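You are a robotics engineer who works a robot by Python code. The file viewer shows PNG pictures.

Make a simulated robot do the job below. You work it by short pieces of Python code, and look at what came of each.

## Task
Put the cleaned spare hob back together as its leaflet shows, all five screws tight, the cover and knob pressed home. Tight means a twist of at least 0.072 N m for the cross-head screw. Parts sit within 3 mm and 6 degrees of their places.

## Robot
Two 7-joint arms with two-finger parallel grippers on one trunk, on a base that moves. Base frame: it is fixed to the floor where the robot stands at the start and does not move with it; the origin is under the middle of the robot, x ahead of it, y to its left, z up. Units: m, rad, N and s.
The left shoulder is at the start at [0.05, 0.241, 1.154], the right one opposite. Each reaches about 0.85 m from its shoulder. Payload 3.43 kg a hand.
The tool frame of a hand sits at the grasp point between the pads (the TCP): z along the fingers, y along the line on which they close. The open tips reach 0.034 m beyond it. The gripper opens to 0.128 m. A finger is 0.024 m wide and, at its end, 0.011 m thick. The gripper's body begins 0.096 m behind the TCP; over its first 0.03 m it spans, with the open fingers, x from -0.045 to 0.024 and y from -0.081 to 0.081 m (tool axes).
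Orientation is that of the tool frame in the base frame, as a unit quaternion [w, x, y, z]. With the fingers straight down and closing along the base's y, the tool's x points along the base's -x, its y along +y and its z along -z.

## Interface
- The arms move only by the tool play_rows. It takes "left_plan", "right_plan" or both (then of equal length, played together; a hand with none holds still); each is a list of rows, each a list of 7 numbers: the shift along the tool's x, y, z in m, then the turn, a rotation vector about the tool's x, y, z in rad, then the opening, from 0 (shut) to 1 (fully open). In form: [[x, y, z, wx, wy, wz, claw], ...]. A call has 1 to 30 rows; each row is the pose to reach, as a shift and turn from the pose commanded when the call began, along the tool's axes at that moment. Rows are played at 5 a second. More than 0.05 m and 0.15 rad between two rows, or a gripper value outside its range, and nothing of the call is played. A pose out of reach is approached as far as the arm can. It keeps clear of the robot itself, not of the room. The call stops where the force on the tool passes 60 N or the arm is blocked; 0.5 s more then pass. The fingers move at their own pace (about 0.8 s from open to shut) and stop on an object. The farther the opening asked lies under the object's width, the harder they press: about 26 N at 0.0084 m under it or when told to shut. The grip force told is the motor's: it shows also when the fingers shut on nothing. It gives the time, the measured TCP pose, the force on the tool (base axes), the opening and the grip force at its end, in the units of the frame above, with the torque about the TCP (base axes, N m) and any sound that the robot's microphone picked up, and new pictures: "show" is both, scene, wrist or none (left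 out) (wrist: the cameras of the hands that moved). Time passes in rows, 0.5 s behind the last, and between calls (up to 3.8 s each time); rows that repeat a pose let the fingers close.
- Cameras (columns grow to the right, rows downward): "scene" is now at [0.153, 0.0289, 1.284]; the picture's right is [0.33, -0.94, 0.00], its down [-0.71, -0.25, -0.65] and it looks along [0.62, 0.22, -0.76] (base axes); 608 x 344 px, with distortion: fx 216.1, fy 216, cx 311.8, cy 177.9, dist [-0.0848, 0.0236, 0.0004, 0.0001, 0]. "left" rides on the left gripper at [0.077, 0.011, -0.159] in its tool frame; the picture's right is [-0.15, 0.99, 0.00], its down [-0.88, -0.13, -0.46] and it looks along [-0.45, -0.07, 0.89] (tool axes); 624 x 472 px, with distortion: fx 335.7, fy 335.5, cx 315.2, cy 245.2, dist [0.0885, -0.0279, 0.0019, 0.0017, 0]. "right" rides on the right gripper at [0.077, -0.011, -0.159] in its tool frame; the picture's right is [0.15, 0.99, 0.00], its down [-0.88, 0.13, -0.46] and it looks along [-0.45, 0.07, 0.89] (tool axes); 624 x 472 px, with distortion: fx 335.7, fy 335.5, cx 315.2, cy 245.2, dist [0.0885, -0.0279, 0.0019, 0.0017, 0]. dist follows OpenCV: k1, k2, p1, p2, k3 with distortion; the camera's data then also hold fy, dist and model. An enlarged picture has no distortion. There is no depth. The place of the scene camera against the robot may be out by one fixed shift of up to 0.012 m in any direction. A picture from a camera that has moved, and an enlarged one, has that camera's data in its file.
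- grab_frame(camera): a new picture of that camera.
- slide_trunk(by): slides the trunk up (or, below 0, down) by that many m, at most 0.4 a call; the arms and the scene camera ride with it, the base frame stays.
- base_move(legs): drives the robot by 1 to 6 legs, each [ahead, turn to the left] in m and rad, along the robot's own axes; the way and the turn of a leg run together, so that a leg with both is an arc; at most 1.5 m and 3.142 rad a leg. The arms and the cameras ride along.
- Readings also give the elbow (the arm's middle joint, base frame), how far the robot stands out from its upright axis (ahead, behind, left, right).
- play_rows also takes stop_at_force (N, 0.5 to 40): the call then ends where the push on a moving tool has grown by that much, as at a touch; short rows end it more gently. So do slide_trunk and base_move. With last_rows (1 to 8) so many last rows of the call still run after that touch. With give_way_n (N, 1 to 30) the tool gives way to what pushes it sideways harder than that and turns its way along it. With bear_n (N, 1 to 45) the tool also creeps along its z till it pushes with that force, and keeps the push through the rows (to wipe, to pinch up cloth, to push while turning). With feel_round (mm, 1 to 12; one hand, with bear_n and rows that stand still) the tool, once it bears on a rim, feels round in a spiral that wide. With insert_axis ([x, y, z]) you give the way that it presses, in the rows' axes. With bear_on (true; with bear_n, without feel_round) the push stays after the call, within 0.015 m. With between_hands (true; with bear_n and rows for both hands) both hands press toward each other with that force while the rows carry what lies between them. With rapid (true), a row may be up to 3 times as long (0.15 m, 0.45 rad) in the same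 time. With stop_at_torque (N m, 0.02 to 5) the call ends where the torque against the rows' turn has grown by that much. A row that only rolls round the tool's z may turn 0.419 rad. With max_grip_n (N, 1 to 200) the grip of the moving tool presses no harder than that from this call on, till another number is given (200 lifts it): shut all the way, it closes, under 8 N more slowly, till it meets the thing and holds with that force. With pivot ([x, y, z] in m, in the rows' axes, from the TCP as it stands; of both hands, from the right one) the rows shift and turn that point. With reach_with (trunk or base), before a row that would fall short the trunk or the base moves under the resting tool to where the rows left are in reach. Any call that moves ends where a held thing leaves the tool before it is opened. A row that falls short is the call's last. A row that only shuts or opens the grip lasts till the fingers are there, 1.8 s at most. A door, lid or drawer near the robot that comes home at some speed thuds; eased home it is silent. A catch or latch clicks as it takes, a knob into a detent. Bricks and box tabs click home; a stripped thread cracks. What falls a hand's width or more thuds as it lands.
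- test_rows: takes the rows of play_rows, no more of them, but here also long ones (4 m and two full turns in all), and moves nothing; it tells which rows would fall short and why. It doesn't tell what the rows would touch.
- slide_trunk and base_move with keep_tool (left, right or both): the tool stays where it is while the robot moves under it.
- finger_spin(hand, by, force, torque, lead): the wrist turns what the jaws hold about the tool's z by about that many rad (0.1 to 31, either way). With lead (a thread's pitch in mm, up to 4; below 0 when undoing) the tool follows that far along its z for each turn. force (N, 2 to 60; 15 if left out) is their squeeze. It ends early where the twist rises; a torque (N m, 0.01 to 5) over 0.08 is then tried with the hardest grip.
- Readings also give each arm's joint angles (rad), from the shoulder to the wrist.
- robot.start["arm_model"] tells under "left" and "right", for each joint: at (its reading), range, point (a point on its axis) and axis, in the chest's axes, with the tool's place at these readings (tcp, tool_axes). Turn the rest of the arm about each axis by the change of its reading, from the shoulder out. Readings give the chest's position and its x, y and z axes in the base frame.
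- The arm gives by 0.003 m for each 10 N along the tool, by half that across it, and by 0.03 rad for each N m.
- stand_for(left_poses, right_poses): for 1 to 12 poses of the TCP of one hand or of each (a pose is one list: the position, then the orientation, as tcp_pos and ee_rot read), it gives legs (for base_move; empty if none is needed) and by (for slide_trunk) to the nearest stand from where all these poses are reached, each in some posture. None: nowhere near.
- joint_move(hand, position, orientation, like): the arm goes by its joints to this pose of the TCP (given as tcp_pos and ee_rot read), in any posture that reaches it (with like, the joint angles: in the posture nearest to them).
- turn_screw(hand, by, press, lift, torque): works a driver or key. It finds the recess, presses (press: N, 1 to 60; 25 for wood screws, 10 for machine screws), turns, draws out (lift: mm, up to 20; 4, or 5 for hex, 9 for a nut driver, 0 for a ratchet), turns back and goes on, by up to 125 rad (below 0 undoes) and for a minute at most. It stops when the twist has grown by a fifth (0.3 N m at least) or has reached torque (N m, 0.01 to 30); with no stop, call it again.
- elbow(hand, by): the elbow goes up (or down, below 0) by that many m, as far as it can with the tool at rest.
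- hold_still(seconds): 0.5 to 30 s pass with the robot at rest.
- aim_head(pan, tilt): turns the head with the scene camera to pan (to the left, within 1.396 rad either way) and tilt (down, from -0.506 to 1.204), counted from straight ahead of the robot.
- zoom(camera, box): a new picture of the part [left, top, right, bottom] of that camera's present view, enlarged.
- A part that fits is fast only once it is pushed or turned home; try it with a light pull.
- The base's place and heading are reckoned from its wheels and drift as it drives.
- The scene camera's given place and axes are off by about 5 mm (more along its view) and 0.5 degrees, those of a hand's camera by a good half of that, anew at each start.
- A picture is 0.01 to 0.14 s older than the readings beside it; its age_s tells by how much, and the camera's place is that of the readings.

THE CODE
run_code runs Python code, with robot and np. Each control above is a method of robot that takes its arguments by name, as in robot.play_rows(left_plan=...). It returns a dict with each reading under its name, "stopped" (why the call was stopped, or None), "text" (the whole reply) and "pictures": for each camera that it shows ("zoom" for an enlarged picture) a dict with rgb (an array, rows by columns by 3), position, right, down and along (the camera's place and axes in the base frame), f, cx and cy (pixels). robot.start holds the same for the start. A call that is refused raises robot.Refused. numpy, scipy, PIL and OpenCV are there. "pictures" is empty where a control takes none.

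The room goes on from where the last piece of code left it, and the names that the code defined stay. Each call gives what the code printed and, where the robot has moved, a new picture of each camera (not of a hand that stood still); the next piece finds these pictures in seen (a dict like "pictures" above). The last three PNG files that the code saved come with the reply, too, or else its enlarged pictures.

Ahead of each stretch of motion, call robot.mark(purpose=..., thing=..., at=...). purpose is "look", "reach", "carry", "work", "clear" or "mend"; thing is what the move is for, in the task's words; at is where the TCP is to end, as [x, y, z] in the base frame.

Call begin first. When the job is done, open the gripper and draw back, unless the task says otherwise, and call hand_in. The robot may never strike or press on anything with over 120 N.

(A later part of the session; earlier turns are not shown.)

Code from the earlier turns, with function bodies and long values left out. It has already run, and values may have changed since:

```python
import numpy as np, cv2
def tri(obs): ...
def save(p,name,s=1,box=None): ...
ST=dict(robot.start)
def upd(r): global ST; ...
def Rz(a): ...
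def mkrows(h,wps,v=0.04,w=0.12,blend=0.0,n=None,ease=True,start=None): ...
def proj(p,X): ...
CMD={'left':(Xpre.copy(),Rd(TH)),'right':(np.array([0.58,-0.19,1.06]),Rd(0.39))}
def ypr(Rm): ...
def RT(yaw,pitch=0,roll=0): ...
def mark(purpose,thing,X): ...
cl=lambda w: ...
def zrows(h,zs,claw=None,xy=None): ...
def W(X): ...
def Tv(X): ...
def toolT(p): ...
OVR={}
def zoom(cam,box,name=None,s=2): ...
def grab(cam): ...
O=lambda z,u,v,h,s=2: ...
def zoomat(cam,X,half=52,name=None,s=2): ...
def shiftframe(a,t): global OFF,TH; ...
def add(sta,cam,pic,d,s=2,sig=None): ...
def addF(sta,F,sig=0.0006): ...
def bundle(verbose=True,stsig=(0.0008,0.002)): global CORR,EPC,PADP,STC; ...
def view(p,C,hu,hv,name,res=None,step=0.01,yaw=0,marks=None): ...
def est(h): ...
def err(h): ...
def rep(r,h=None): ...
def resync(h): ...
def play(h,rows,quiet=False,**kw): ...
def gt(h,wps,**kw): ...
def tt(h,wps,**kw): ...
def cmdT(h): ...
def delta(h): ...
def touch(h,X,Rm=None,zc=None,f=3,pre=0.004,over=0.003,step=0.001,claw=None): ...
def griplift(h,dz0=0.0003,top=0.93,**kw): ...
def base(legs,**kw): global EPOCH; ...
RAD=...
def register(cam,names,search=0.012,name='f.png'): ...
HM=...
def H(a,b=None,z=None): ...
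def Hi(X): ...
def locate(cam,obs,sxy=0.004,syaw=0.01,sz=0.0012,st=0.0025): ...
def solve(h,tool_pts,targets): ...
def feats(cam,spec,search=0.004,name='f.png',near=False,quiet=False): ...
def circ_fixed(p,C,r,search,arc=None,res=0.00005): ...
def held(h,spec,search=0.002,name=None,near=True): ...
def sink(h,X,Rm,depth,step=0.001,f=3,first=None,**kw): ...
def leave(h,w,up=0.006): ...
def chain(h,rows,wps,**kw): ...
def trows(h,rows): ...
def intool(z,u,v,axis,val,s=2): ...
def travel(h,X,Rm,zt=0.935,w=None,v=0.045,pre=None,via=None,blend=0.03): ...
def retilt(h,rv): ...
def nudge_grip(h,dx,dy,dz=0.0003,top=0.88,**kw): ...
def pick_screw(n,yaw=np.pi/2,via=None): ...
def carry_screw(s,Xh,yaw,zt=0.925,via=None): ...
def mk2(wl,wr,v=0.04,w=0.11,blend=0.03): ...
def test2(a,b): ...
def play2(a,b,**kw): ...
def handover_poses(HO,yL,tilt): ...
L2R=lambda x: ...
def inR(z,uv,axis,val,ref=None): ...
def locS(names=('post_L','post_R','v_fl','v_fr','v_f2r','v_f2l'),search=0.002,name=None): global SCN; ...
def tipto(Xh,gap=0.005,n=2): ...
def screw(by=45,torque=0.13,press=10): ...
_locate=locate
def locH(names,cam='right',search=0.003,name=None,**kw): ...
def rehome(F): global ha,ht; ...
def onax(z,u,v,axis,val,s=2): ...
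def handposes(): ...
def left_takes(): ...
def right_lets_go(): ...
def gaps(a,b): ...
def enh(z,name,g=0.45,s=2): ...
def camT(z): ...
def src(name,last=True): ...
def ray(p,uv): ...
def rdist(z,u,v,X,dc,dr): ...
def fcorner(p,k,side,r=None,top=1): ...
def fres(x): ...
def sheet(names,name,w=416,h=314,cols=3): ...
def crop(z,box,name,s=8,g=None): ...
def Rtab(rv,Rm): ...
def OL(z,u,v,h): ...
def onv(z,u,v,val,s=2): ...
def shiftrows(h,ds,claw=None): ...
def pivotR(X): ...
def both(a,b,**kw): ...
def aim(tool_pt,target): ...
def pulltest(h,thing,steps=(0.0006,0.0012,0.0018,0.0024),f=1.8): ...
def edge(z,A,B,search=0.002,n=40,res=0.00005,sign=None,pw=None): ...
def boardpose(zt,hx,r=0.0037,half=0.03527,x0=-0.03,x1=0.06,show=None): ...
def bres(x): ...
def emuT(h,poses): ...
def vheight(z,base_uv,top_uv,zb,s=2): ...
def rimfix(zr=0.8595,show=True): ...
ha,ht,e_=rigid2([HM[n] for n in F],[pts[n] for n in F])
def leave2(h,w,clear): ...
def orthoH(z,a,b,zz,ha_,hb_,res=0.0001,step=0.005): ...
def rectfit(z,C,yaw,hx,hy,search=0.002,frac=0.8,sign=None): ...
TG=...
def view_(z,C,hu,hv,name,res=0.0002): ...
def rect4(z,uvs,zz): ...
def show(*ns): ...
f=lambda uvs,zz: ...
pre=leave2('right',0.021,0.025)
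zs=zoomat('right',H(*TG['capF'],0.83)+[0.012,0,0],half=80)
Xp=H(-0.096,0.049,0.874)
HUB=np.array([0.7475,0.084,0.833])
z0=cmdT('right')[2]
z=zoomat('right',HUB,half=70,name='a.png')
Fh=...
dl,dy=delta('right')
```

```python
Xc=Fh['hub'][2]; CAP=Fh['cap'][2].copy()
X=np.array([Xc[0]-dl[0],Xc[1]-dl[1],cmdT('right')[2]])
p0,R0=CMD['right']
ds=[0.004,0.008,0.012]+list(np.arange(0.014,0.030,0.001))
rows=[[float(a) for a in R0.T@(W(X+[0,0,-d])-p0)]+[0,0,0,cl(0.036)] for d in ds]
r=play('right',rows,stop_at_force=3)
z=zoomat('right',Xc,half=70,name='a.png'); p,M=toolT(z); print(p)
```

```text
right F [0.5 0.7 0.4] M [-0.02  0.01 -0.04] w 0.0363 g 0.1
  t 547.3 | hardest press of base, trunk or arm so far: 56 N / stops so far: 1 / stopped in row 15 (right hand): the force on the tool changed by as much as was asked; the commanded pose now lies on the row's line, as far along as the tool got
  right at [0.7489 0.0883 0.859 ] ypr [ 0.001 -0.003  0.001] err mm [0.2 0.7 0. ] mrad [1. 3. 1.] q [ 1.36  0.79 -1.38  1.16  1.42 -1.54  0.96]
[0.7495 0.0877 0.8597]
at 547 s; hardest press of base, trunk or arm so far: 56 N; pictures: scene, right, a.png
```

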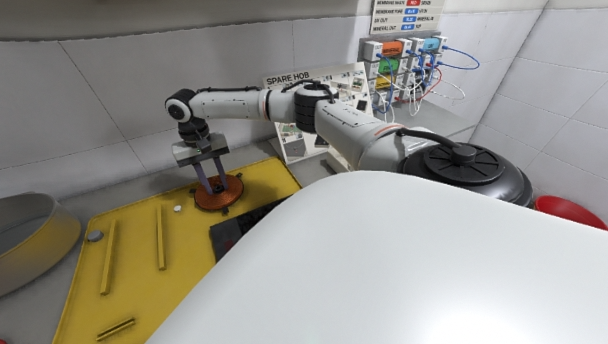

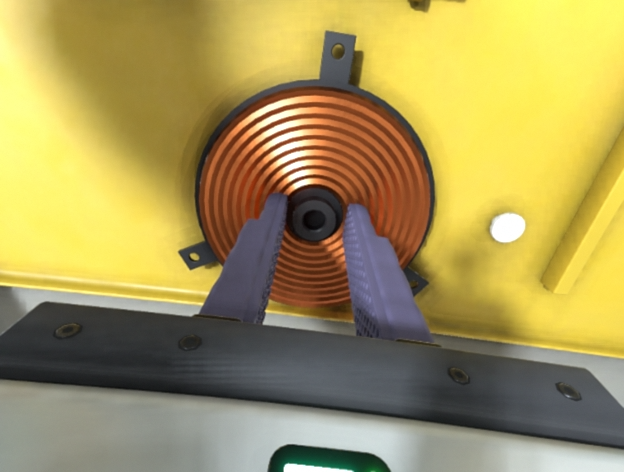

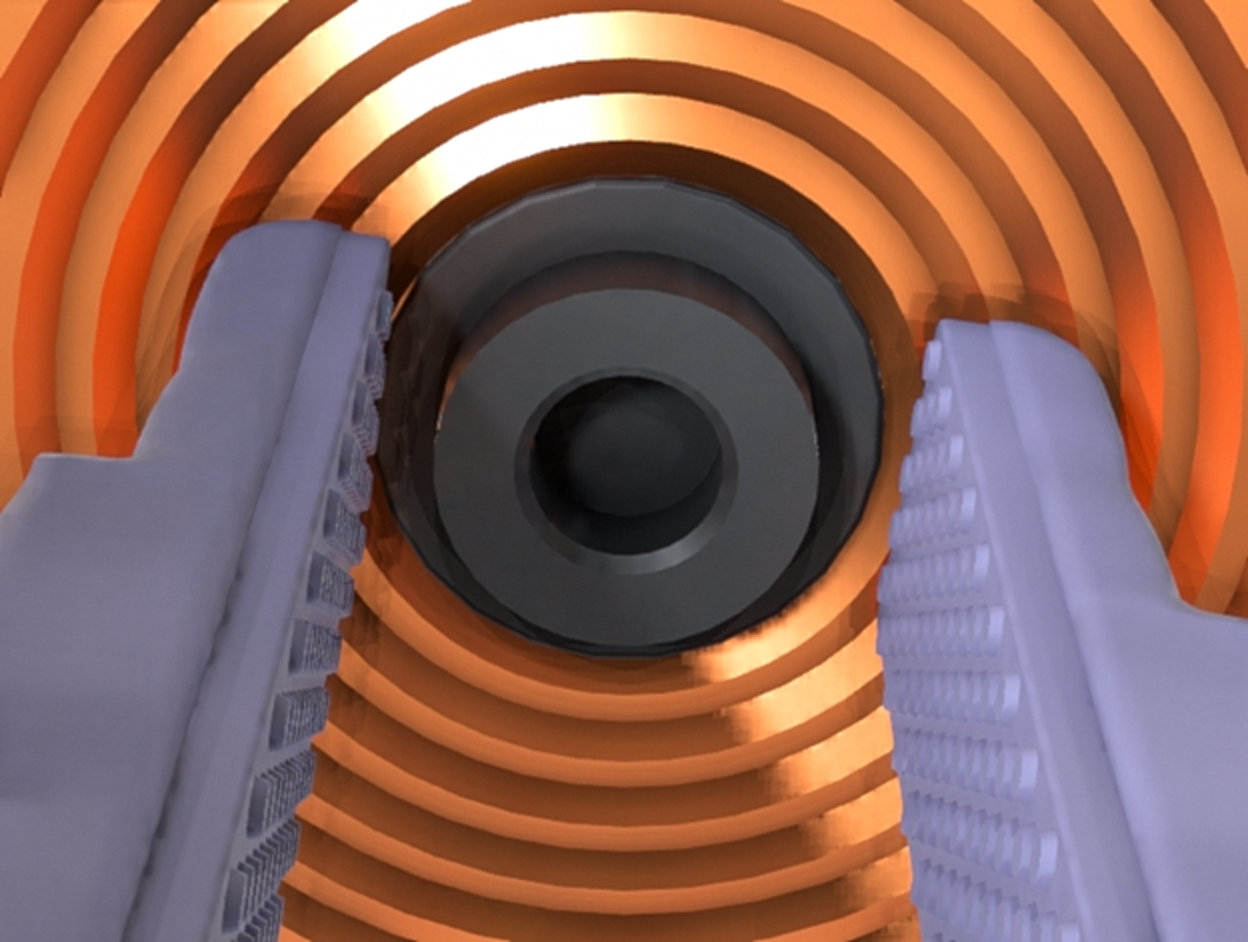

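```python
hb=held('right',{'hub':([0,0,0.0267],0.013)},near=False,search=0.003,name='g.png')['hub']
mark('carry','coil',W(H(-0.078,0,0.88)))
r=nudge_grip('right',hb[0],hb[1],dz=0.0003,top=0.878,max_grip_n=200)
z=grab('right'); save(z,'a.png',2)
r=upd(robot.grab_frame(camera='scene')) if False else None
```

```text
{'hub': [0.35, -1.12, 26.7]}
right F [ 0.6  0.5 -3. ] M [ 0.    0.01 -0.03] w 0.0256 g 26.6
  t 549.3 | hardest press of base, trunk or arm so far: 56 N / stops so far: 1
  right at [0.7496 0.0868 0.8783] ypr [-0.001 -0.003  0.002] err mm [1.2 0.3 0.3] mrad [ 2.  3. -1.] q [ 1.39  0.8  -1.37  1.18  1.43 -1.58  0.97]
at 549 s; hardest press of base, trunk or arm so far: 56 N; pictures: scene, right, g.png, a.png
```

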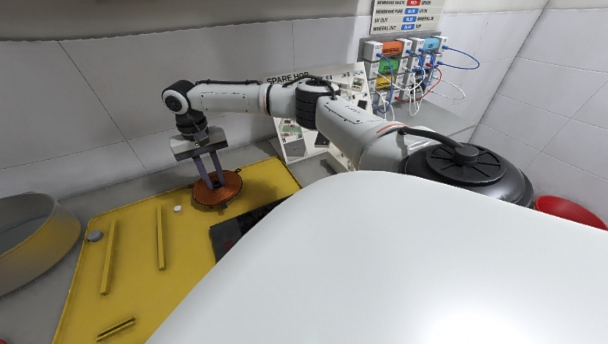

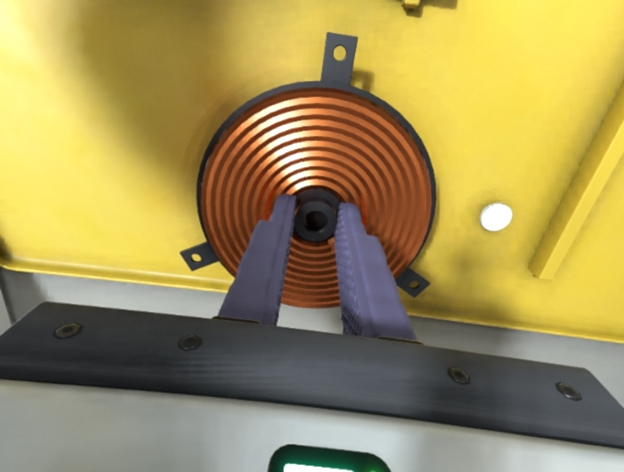

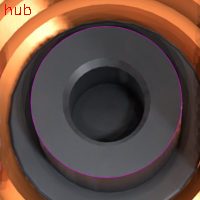

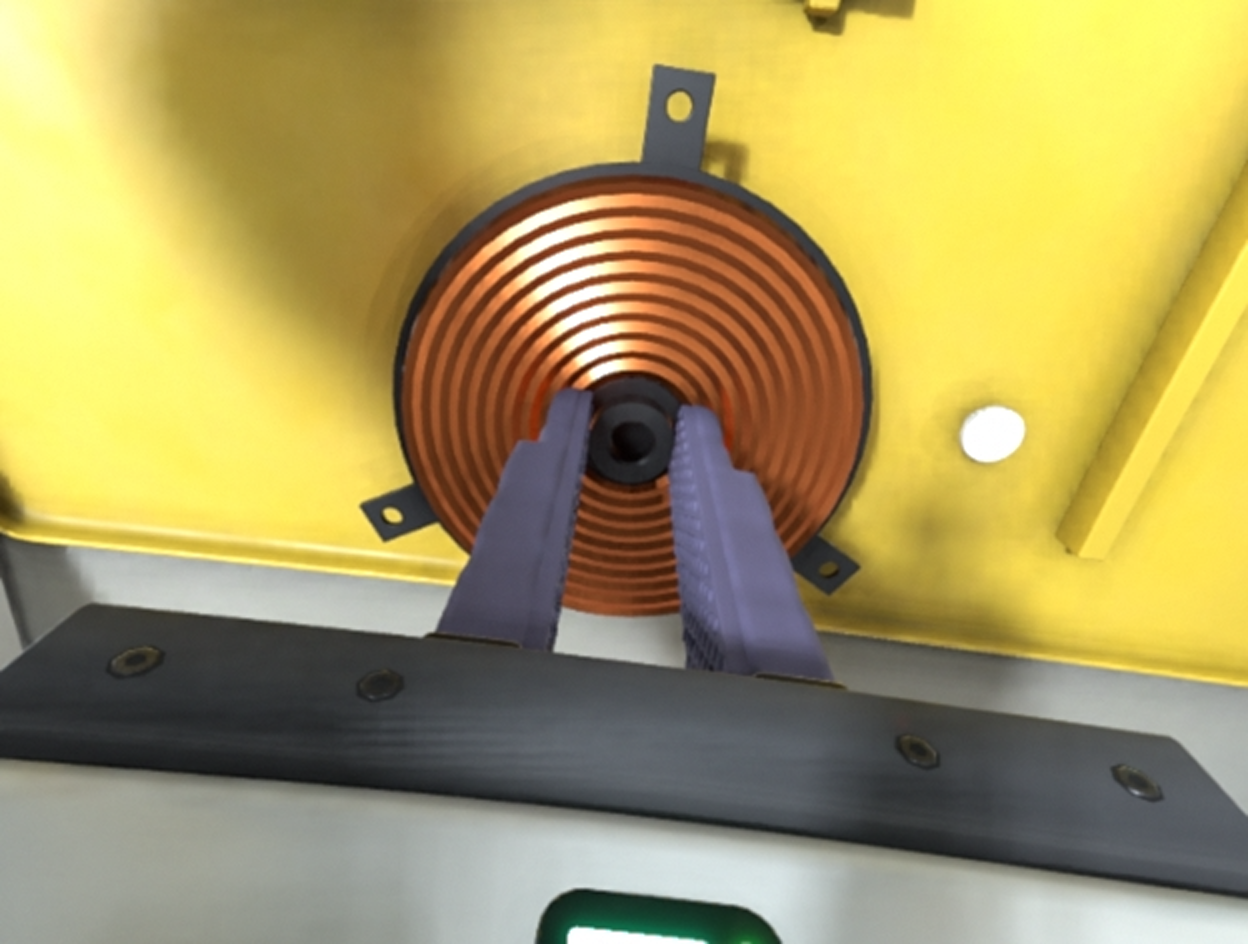

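```python
tabs={'F':([0.088,-0.0008,0.0410],0.0033),'L':([-0.0435,0.0765,0.0410],0.0033),'R':([-0.0447,-0.0758,0.0410],0.0033)}
def coilpose(search=0.003):
    z=grab('right'); p,M=toolT(z); F=feats('right',{n:(p+M@np.array(s[0]),s[1]) for n,s in tabs.items()},search=search,name='g.png',near=True,quiet=True)
    R_={n:ray(F[n][0],F[n][1]) for n in F}; R_={n:(M.T@(o-p),M.T@d) for n,(o,d) in R_.items()}
    t0=[(0.041-o[2])/d[2] for o,d in R_.values()]
    P=lambda t:[o+d*k for (o,d),k in zip(R_.values(),t)]
    from scipy.optimize import least_squares
    s=least_squares(lambda t:[(np.linalg.norm(P(t)[i]-P(t)[j])-0.088*3**.5)/0.0002 for i,j in((0,1),(1,2),(0,2))]+[(x[2]-0.041)/0.003 for x in P(t)],t0)
    print('flat',(np.array(P(t0))*1000).round(2).tolist(),'\nfit',(np.array(P(s.x))*1000).round(2).tolist(),'centre',(np.mean(P(s.x),0)*1000).round(2)); return P(t0),P(s.x)
A0,A1=coilpose()
Xh=H(-0.078,0,0.893)+[-0.001,0,0]
travel('right',Xh,RT(ha-0.009),zt=0.94,v=0.035)
A0,A1=coilpose()
z=grab('right'); save(z,'a.png',2)
```

```text
flat [[88.2, -0.96, 41.0], [-43.64, 77.0, 41.0], [-45.3, -76.2, 41.0]] 
fit [[88.19, -0.97, 40.74], [-43.05, 76.57, 40.02], [-44.6, -75.83, 39.86]] centre [ 0.18 -0.08 40.2 ]
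18 rows: every row is in reach
right F [-0.  -0.1 -2.4] M [ 0.02 -0.03 -0.05] w 0.0256 g 26.2
  t 553.3 | hardest press of base, trunk or arm so far: 56 N / stops so far: 1
  right at [ 0.5952 -0.4054  0.8935] ypr [ 0.019 -0.007 -0.008] err mm [0.8 0.  0.5] mrad [-8.  7.  4.] q [ 1.42  2.11 -1.59  1.61  1.64 -1.42  0.08]
flat [[87.89, -1.34, 41.0], [-43.59, 77.06, 41.0], [-47.49, -77.71, 41.0]] 
fit [[88.04, -1.19, 44.26], [-42.85, 76.52, 39.77], [-44.39, -76.06, 36.04]] centre [ 0.27 -0.24 40.02]
at 553 s; hardest press of base, trunk or arm so far: 56 N; pictures: scene, right, g.png, a.png
```

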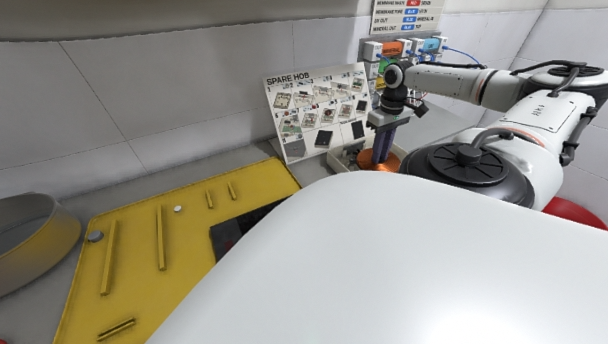

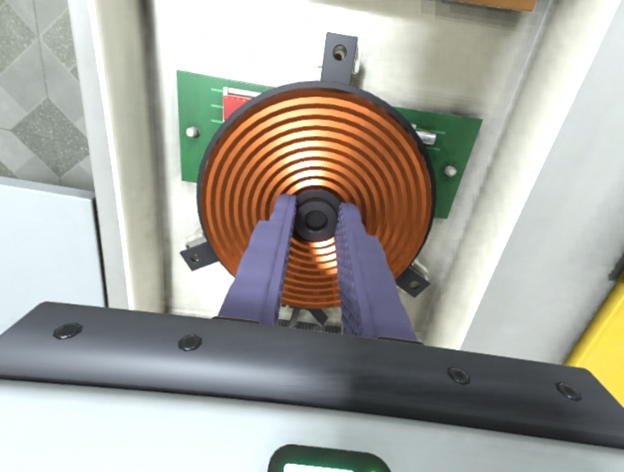

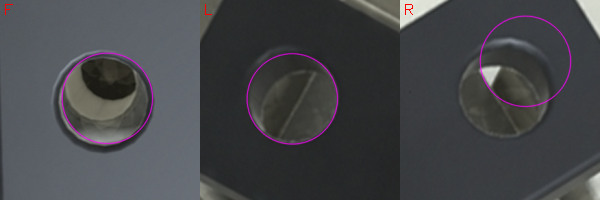

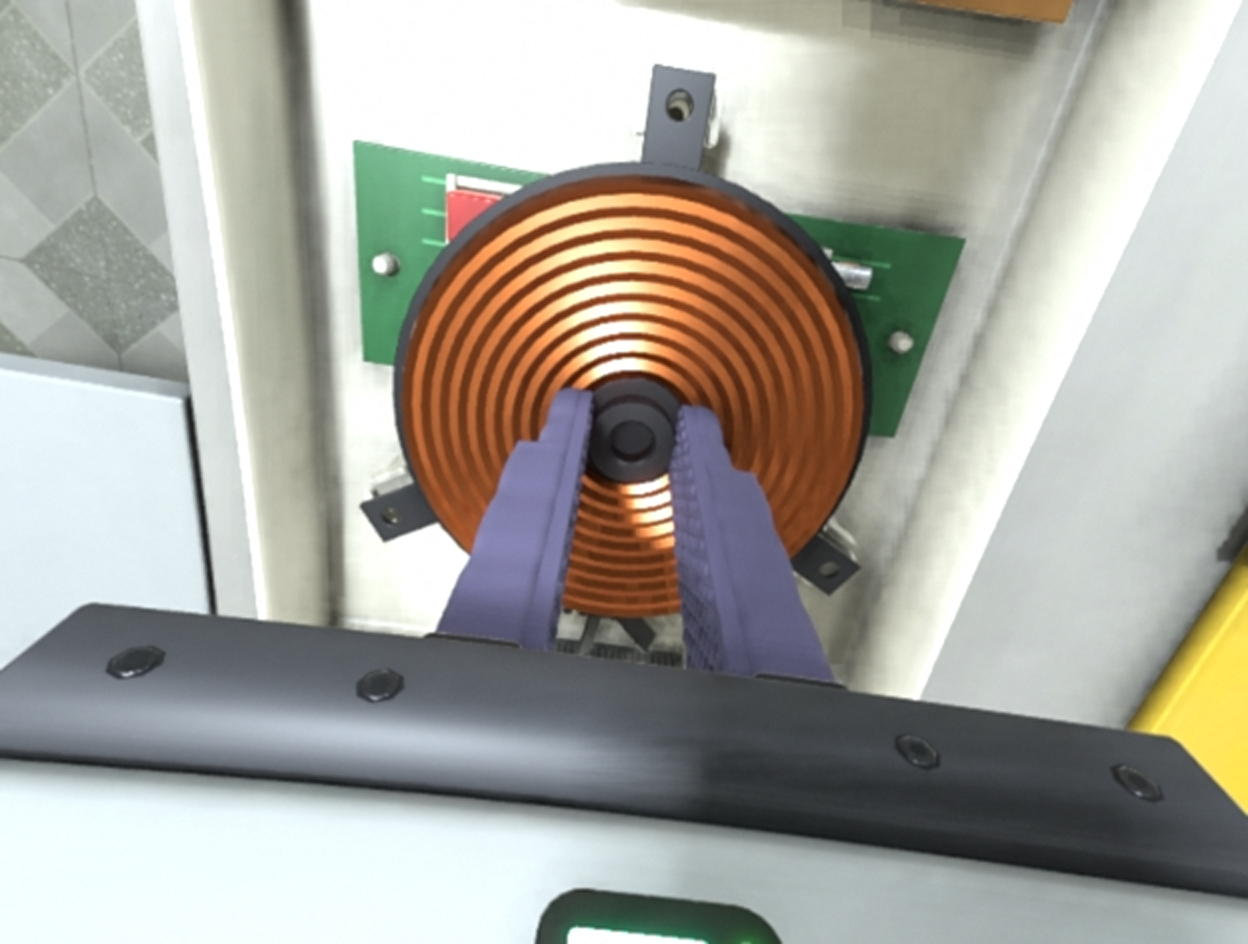

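```python
CT=[np.array(x)/1000 for x in ([88.19,-0.97,40.74],[-43.05,76.57,40.02],[-44.6,-75.83,39.86])]
print(RAD['pinM_L'],HM['pinM_L'],HM['pinM_R'])
OVR.clear()
Fp=feats('right',{n:(H(n),RAD[n]) for n in('pinM_L','pinM_R')},search=0.004,name='f.png')
zs=[zoomat('right',H(n),half=26) for n in ('post_R','post_front','post_L')]
save(np.hstack([x['rgb'] for x in zs]),'a.png',1)
p,M=toolT(grab('right')); print([Hi(p+M@c) for c in CT])
```

```text
0.0018 [-0.11   0.088  0.825] [-0.11  -0.088  0.825]
  pinM_L     [ 0.5622 -0.3187  0.825 ] d=[ 0.89 -0.5 ] r=2.00 q=6.0
  pinM_R     [ 0.5662 -0.4948  0.825 ] d=[ 0.73 -0.7 ] r=1.81 q=8.1
[array([-0.1657, -0.0016,  0.8537]), array([-0.0341,  0.0753,  0.8529]), array([-0.0333, -0.0772,  0.8541])]
at 553 s; hardest press of base, trunk or arm so far: 56 N; pictures: f.png, a.png
```

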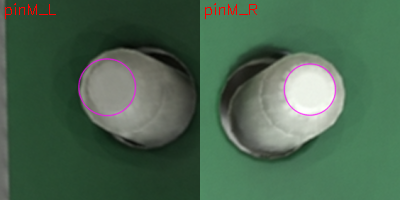

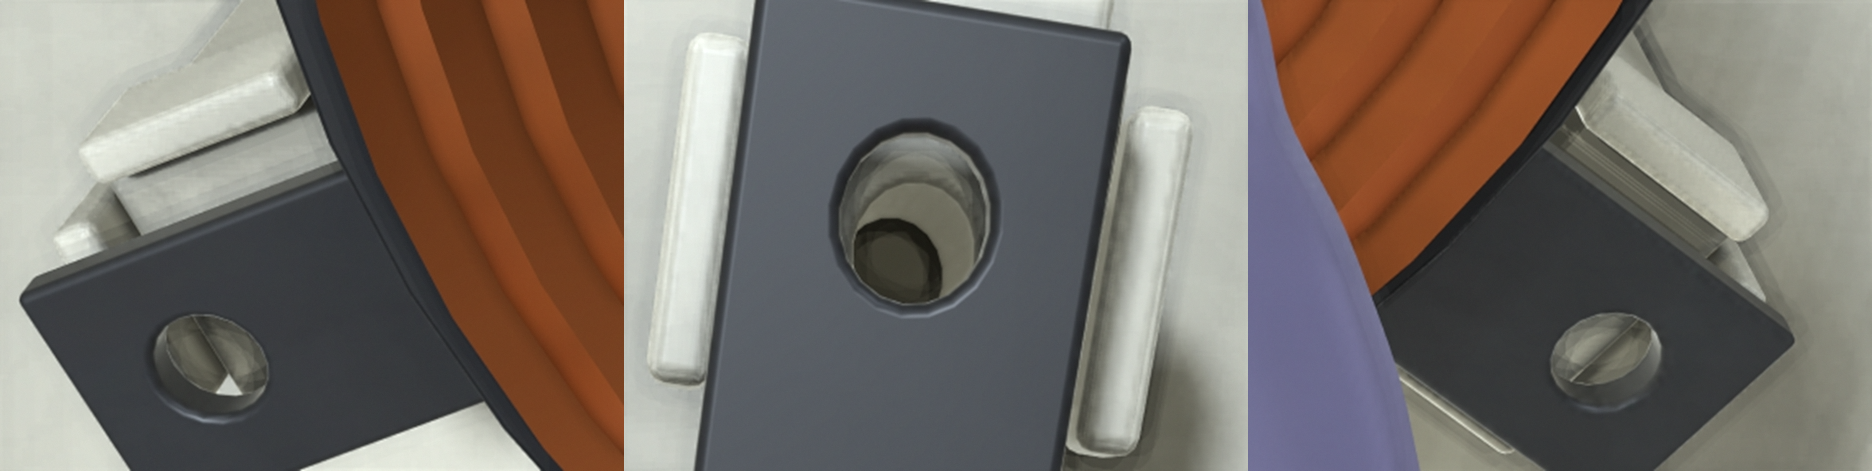

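```python
zf=zs[1]
X0=H('post_front')+[0.0008,-0.0006,0]
Xf,rr,q,im=circ_fixed(zf,X0,0.0029,0.0012,(ha+1.7,ha+4.2)); print(Xf-H('post_front'),q); save(im,'g.png',2)
obs=[(Fp[n][0],Fp[n][1],H(n)) for n in Fp]+[(zf,proj(zf,Xf),H('post_front'))]
_locate('right',obs)
X,Rm=solve('right',CT,[H('post_front'),H('post_L'),H('post_R')])
p,M=toolT(grab('right')); print(ypr(M))
```

```text
[ 0.001  -0.0009  0.    ] 6.939043241085713
  located: shift [-0.97  1.13 -0.06 -1.64 -0.31 -0.03] res [-0.9  0.1 -0.1  0.8  0.9 -0.8]
  move mm [0.6  0.36 0.  ] turn mrad -4.9 res [[-0.02, 0.0], [0.0, 0.1], [0.01, -0.1]] gap mm [np.float64(14.9), np.float64(14.0), np.float64(15.5)]
[ 0.0185 -0.0071 -0.0084]
at 553 s; hardest press of base, trunk or arm so far: 56 N; pictures: g.png
```

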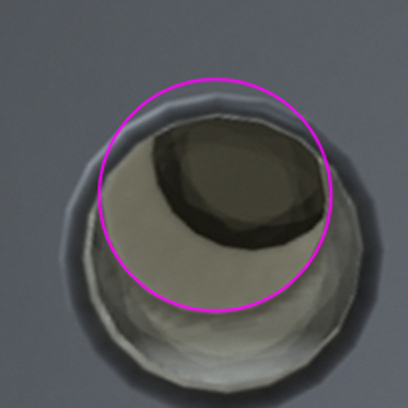

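```python
mark('carry','coil',W(X+[0,0,-0.012]))
r=sink('right',X,Rm,0.017,f=4,first=[0.002,0.004,0.006])
zs=[zoomat('right',H(n),half=26) for n in ('post_R','post_front','post_L')]
save(np.hstack([x['rgb'] for x in zs]),'a.png',1)
p,M=toolT(grab('right')); print([Hi(p+M@c) for c in CT])
```

```text
right F [-0.3 -0.3 -2.4] M [ 0.01  0.06 -0.01] w 0.0256 g 25.7
  t 556.3 | hardest press of base, trunk or arm so far: 56 N / stops so far: 1 / stopped in row 13 (right hand): the force on the tool changed by as much as was asked; the commanded pose now lies on the row's line, as far along as the tool got
  right at [ 0.5967 -0.4053  0.8809] ypr [ 0.011 -0.002 -0.   ] err mm [ 1.7 -0.3  0. ] mrad [-0.  2.  1.] q [ 1.42  2.1  -1.63  1.6   1.64 -1.38  0.08]
  sank to 0.8809
[array([-0.1648, -0.0007,  0.8405]), array([-0.0325,  0.075 ,  0.8409]), array([-0.0331, -0.0774,  0.8411])]
at 556 s; hardest press of base, trunk or arm so far: 56 N; pictures: scene, right, a.png
```

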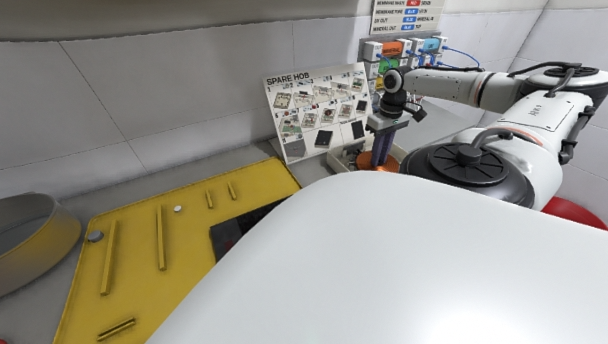

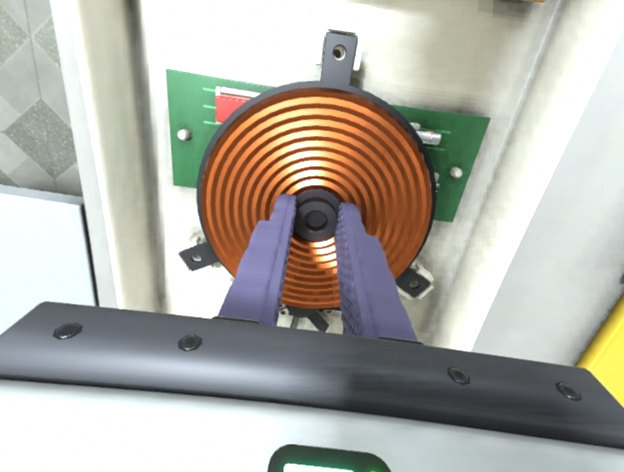

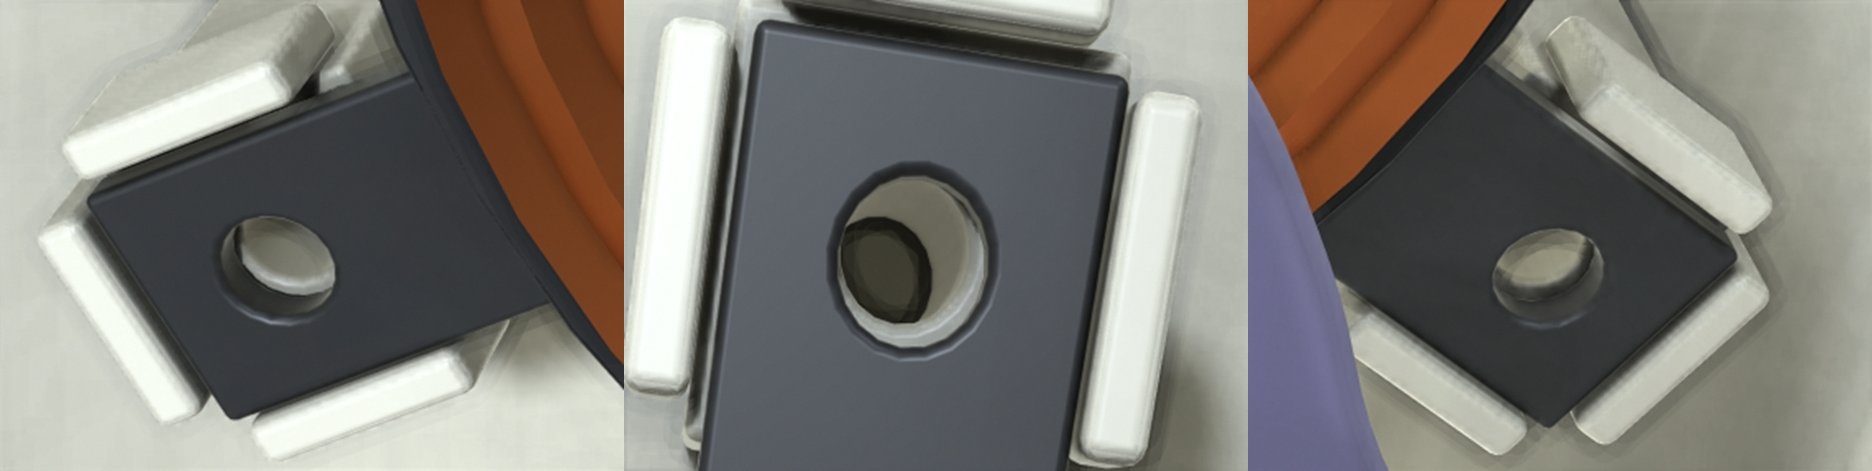

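```python
X=cmdT('right')+Rz(ha)@[-0.0007,0,0]
mark('carry','coil',W(X))
r=sink('right',X,None,0.0015,step=0.0005,f=4,first=[0.0,0.0005])
zs=[zoomat('right',H(n),half=26) for n in ('post_R','post_front','post_L')]
save(np.hstack([x['rgb'] for x in zs]),'a.png',1)
```

```text
right F [-0.2  0.3 -2.6] M [-0.05 -0.03 -0.01] w 0.0256 g 26.5
  t 557.6 | hardest press of base, trunk or arm so far: 56 N / stops so far: 1 / stopped in row 4 (right hand): the force on the tool changed by as much as was asked; the commanded pose now lies on the row's line, as far along as the tool got
  right at [ 0.5962 -0.405   0.8811] ypr [ 0.01 -0.    0.  ] err mm [1.9 0.  0. ] mrad [ 0.  0. -0.] q [ 1.42  2.1  -1.63  1.61  1.64 -1.38  0.09]
  sank to 0.8811
at 558 s; hardest press of base, trunk or arm so far: 56 N; pictures: scene, a.png
```

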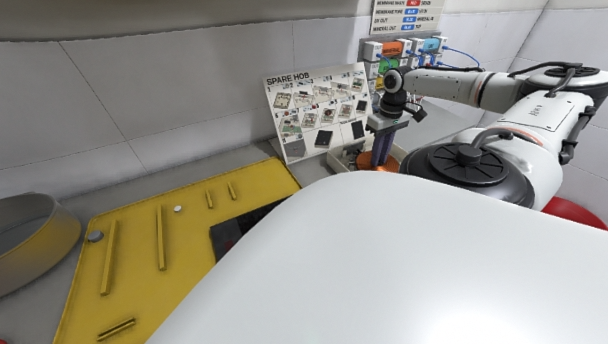

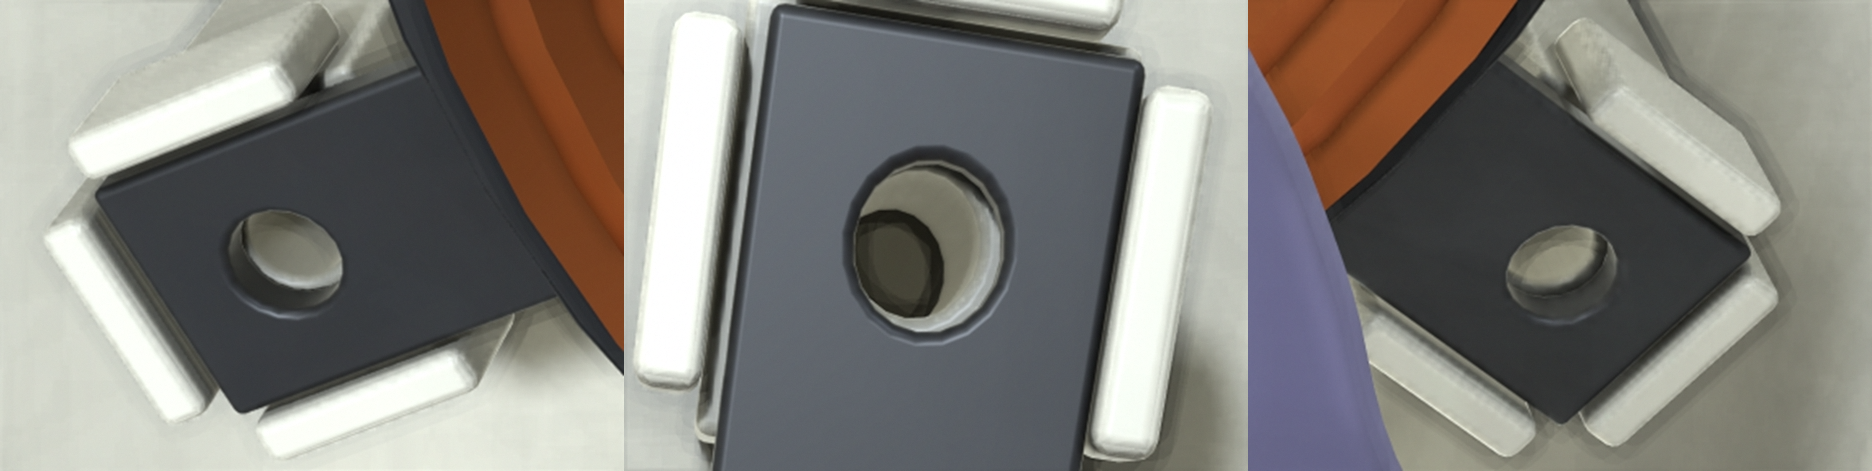

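```python
mark('clear','coil',W(cmdT('right')+[0,0,0.02]))
r=play('right',leave2('right',0.034,0.02),quiet=True)
zs=[zoomat('right',H(n),half=26) for n in ('post_R','post_front','post_L')]
save(np.hstack([x['rgb'] for x in zs]),'b.png',1)
mark('reach','sensor cap',W([CAP[0],CAP[1],0.842]))
travel('right',[CAP[0],CAP[1],0.86],RT(0.0),zt=0.925,w=0.032)
z=zoomat('right',CAP,half=50,name='a.png')
```

```text
17 rows: every row is in reach
right F [-0.2 -0.5  0.4] M [ 0.    0.01 -0.01] w 0.0321 g 0.1
  t 563.1 | hardest press of base, trunk or arm so far: 56 N / stops so far: 1
  right at [0.7433 0.2146 0.8592] ypr [ 0.006  0.    -0.   ] err mm [ 0.2  1.3 -0.8] mrad [-0. -0.  6.] q [ 1.41  0.37 -1.4   0.73  1.39 -1.53  0.94]
at 563 s; hardest press of base, trunk or arm so far: 56 N; pictures: scene, right, b.png, a.png
```

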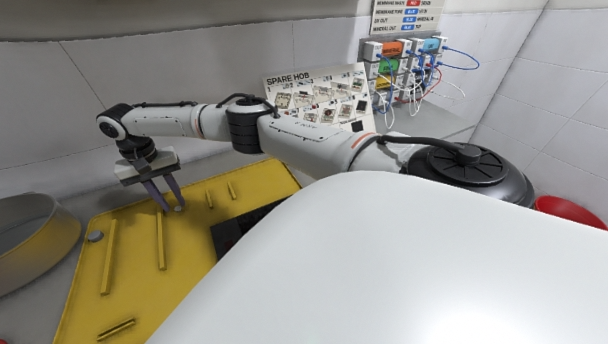

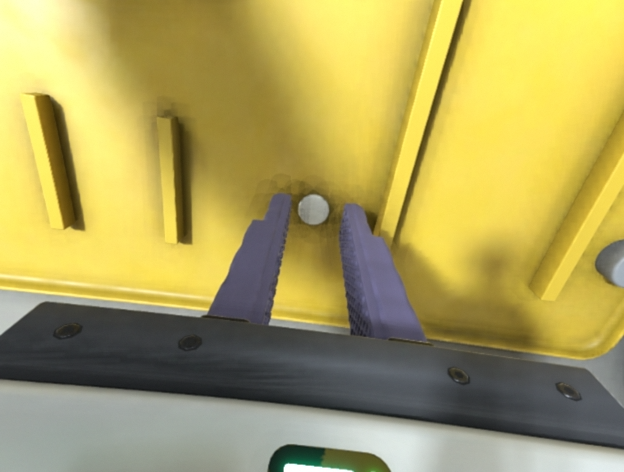

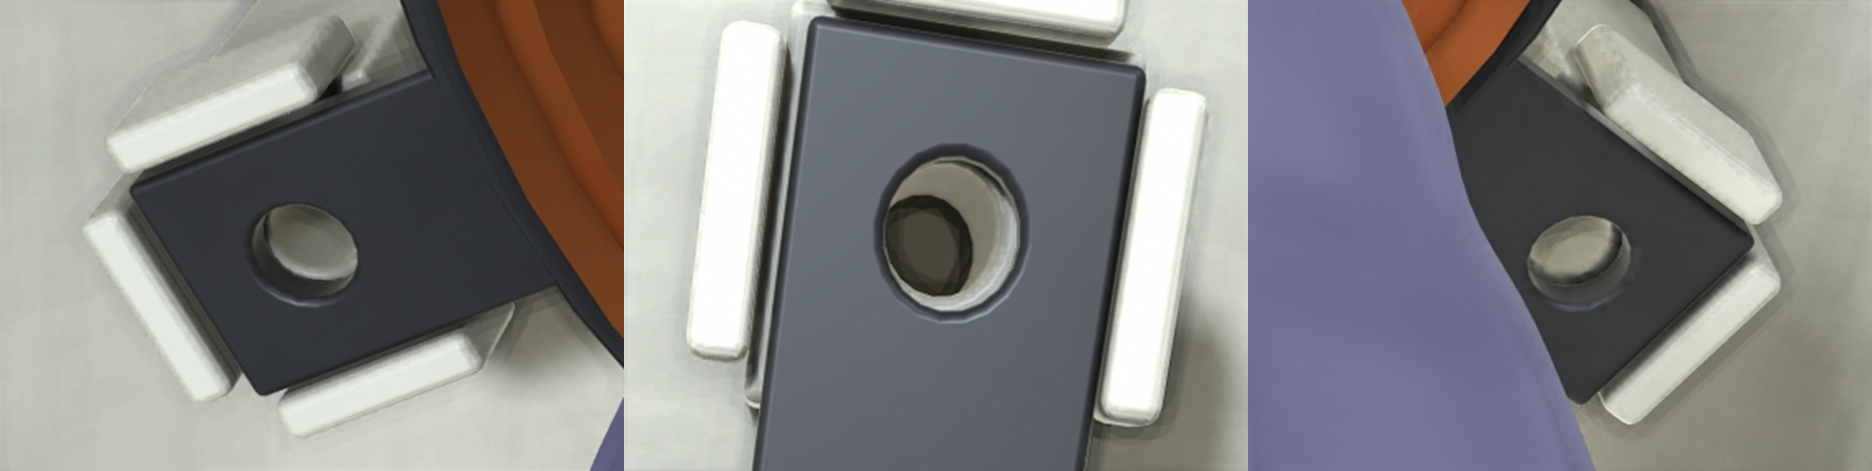

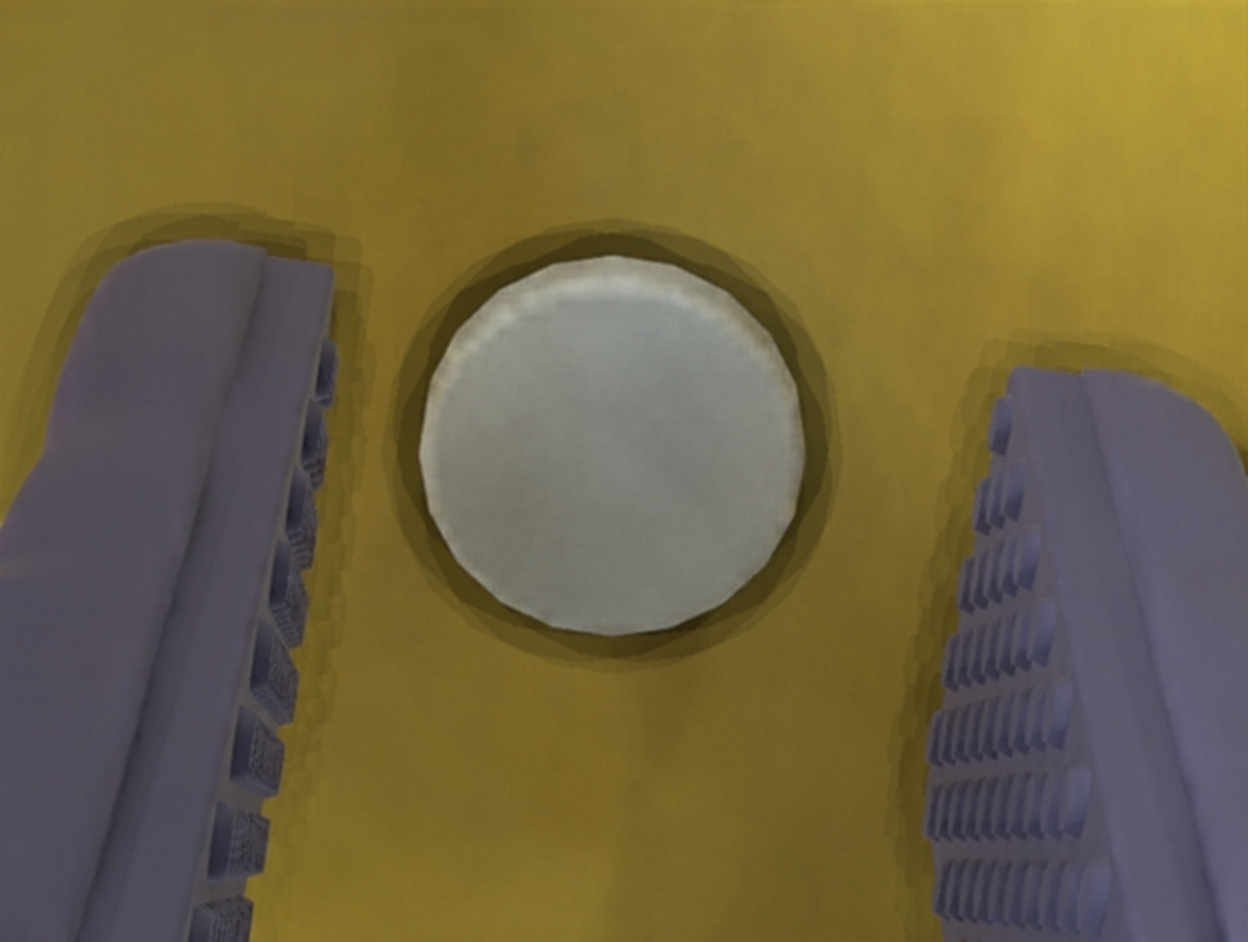

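```python
zc0=Fh['cap'][0]; save(zc0,'b.png',2)
Fc=feats('right',{'cap':(CAP,0.010)},search=0.004,name='f.png')
print(tri([(Fc['cap'][0],Fc['cap'][1]),(zc0,Fh['cap'][1])]))
```

```text
cap        [0.7425 0.2125 0.8146] d=[-0.57 -0.75] r=10.00 q=7.9
(array([0.7424, 0.2125, 0.8157]), [0.0003, 0.0003])
at 563 s; hardest press of base, trunk or arm so far: 56 N; pictures: b.png, f.png
```

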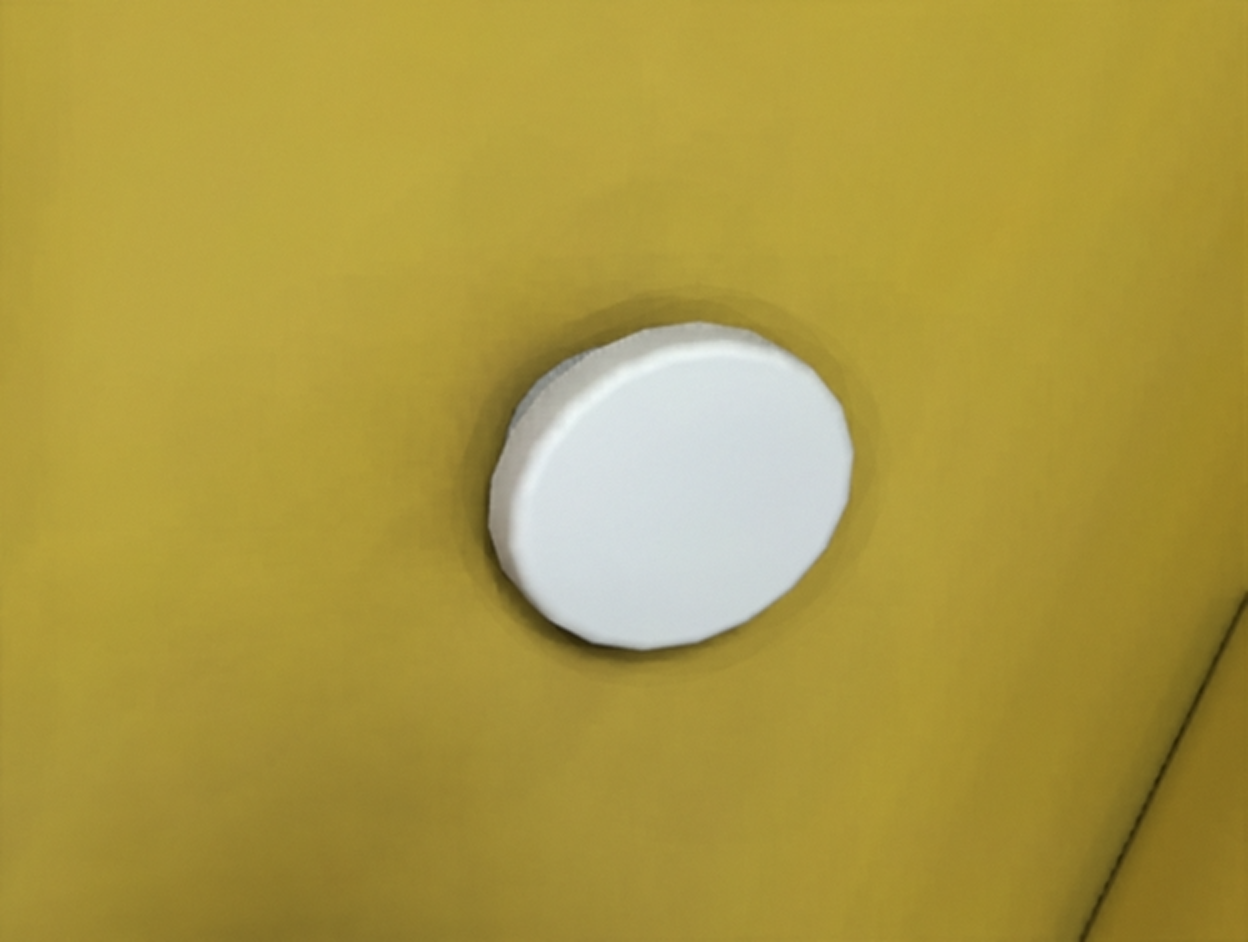

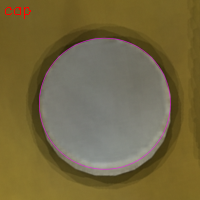

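```python
c0=Fh['cap'][2]
for zz in (0.812,0.811,0.8105,0.810,0.809):
    print(zz,[round(float(np.linalg.norm((O(zc0,*uv,zz)-c0)[:2])*1000),2) for uv in [(490,515),(512,425),(604,346),(700,322)]])
for zz in (0.8146,0.814): print('top',zz,[round(float(np.linalg.norm((O(zc0,*uv,zz)-c0)[:2])*1000),2) for uv in [(853,460),(790,590),(645,650),(545,603)]])
for zz in (0.804,0.805): print('stem',[round(float(np.linalg.norm((O(zc0,*uv,zz)-c0)[:2])*1000),2) for uv in [(518,410),(545,374),(580,352)]])
print(Fh['hole'][2], delta('right'))
```

```text
0.812 [10.02, 10.34, 10.14, 10.14]
0.811 [9.62, 9.72, 9.55, 9.79]
0.8105 [9.44, 9.42, 9.26, 9.63]
0.81 [9.26, 9.11, 8.96, 9.48]
0.809 [8.93, 8.5, 8.39, 9.21]
top 0.8146 [10.02, 10.11, 10.08, 9.53]
top 0.814 [10.32, 10.56, 10.37, 9.51]
stem [5.61, 5.74, 5.82]
stem [6.22, 6.38, 6.38]
[0.7491 0.087  0.833 ] (array([-0.0008,  0.0008, -0.0001]), np.float64(0.006831670241167132))
at 563 s; hardest press of base, trunk or arm so far: 56 N; pictures: none, as the robot has not moved
```

```python
dl,dy=delta('right'); Xc=Fc['cap'][2]
Xg=np.array([Xc[0]-dl[0],Xc[1]-dl[1],0.8450-dl[2]])
r=sink('right',[Xg[0],Xg[1],cmdT('right')[2]],None,cmdT('right')[2]-Xg[2],f=3,first=list(np.linspace(0.004,cmdT('right')[2]-Xg[2],4)))
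z=grab('right'); p,M=toolT(z); print(p)
sc=held('right',{'cap':([0,0,p[2]-0.8146],0.010)},near=False,search=0.003,name='g.png')['cap']
```

```text
right F [ 0.2 -0.3  0.6] M [-0.   -0.01  0.  ] w 0.0321 g 0.1
  t 564.4 | hardest press of base, trunk or arm so far: 56 N / stops so far: 1
  right at [0.7441 0.2123 0.8438] ypr [ 0.008 -0.     0.   ] err mm [ 0.8  0.7 -1.3] mrad [0. 0. 8.] q [ 1.39  0.37 -1.4   0.72  1.38 -1.51  0.93]
  sank to 0.8451
[0.7443 0.2111 0.8438]
{'cap': [1.07, 0.06, 29.19]}
at 564 s; hardest press of base, trunk or arm so far: 56 N; pictures: scene, right, g.png
```

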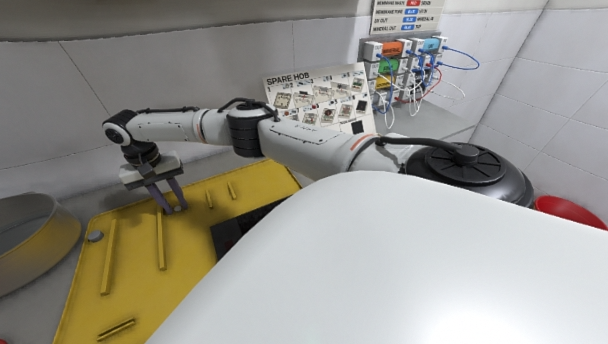

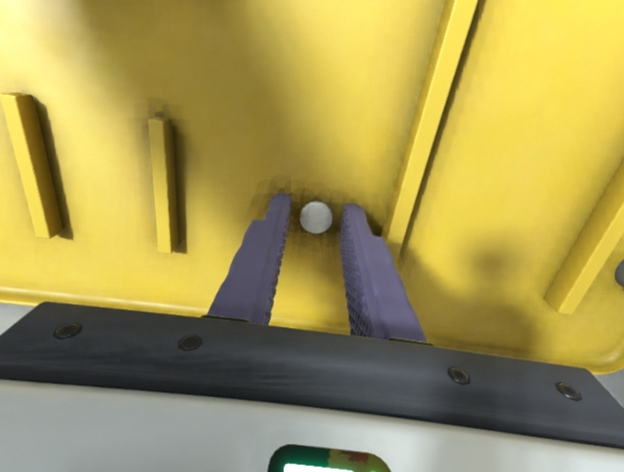

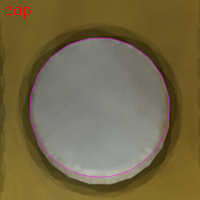

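```python
Xh=H(-0.078,0,0.899)+[-0.001,0,0]
mark('carry','sensor cap',W(Xh+[0,0,-0.011]))
r=nudge_grip('right',sc[0],sc[1],dz=0.0012,top=0.865,max_grip_n=14)
assert 0.017<ST['right_gripper_width']<0.021
z=zoom('right',[275,185,355,245],'b.png',1)
travel('right',Xh,RT(ha),zt=0.93)
z=zoomat('right',H(-0.078,0,0.86),half=45,name='a.png'); p,M=toolT(z); print(Hi(p))
```

```text
right F [-0.4 -0.6  1. ] M [-0.04  0.02  0.  ] w 0.0189 g 12.6
  t 566.7 | hardest press of base, trunk or arm so far: 56 N / stops so far: 1
  right at [0.7412 0.212  0.8644] ypr [ 0.006  0.001 -0.   ] err mm [-1.   0.3 -0.6] mrad [-0. -1.  6.] q [ 1.42  0.39 -1.39  0.76  1.38 -1.55  0.96]
17 rows: every row is in reach
right F [-0.9 -0.3  0. ] M [-0.03  0.    0.  ] w 0.0189 g 12.3
  t 570.4 | hardest press of base, trunk or arm so far: 56 N / stops so far: 1
  right at [ 0.5956 -0.4059  0.8998] ypr [ 0.024 -0.007 -0.004] err mm [ 1.3 -0.5  0.8] mrad [-4.  7.  1.] q [ 1.4   2.11 -1.57  1.61  1.65 -1.43  0.08]
[-0.0787 -0.0008  0.9001]
at 570 s; hardest press of base, trunk or arm so far: 56 N; pictures: scene, right, b.png, a.png
```

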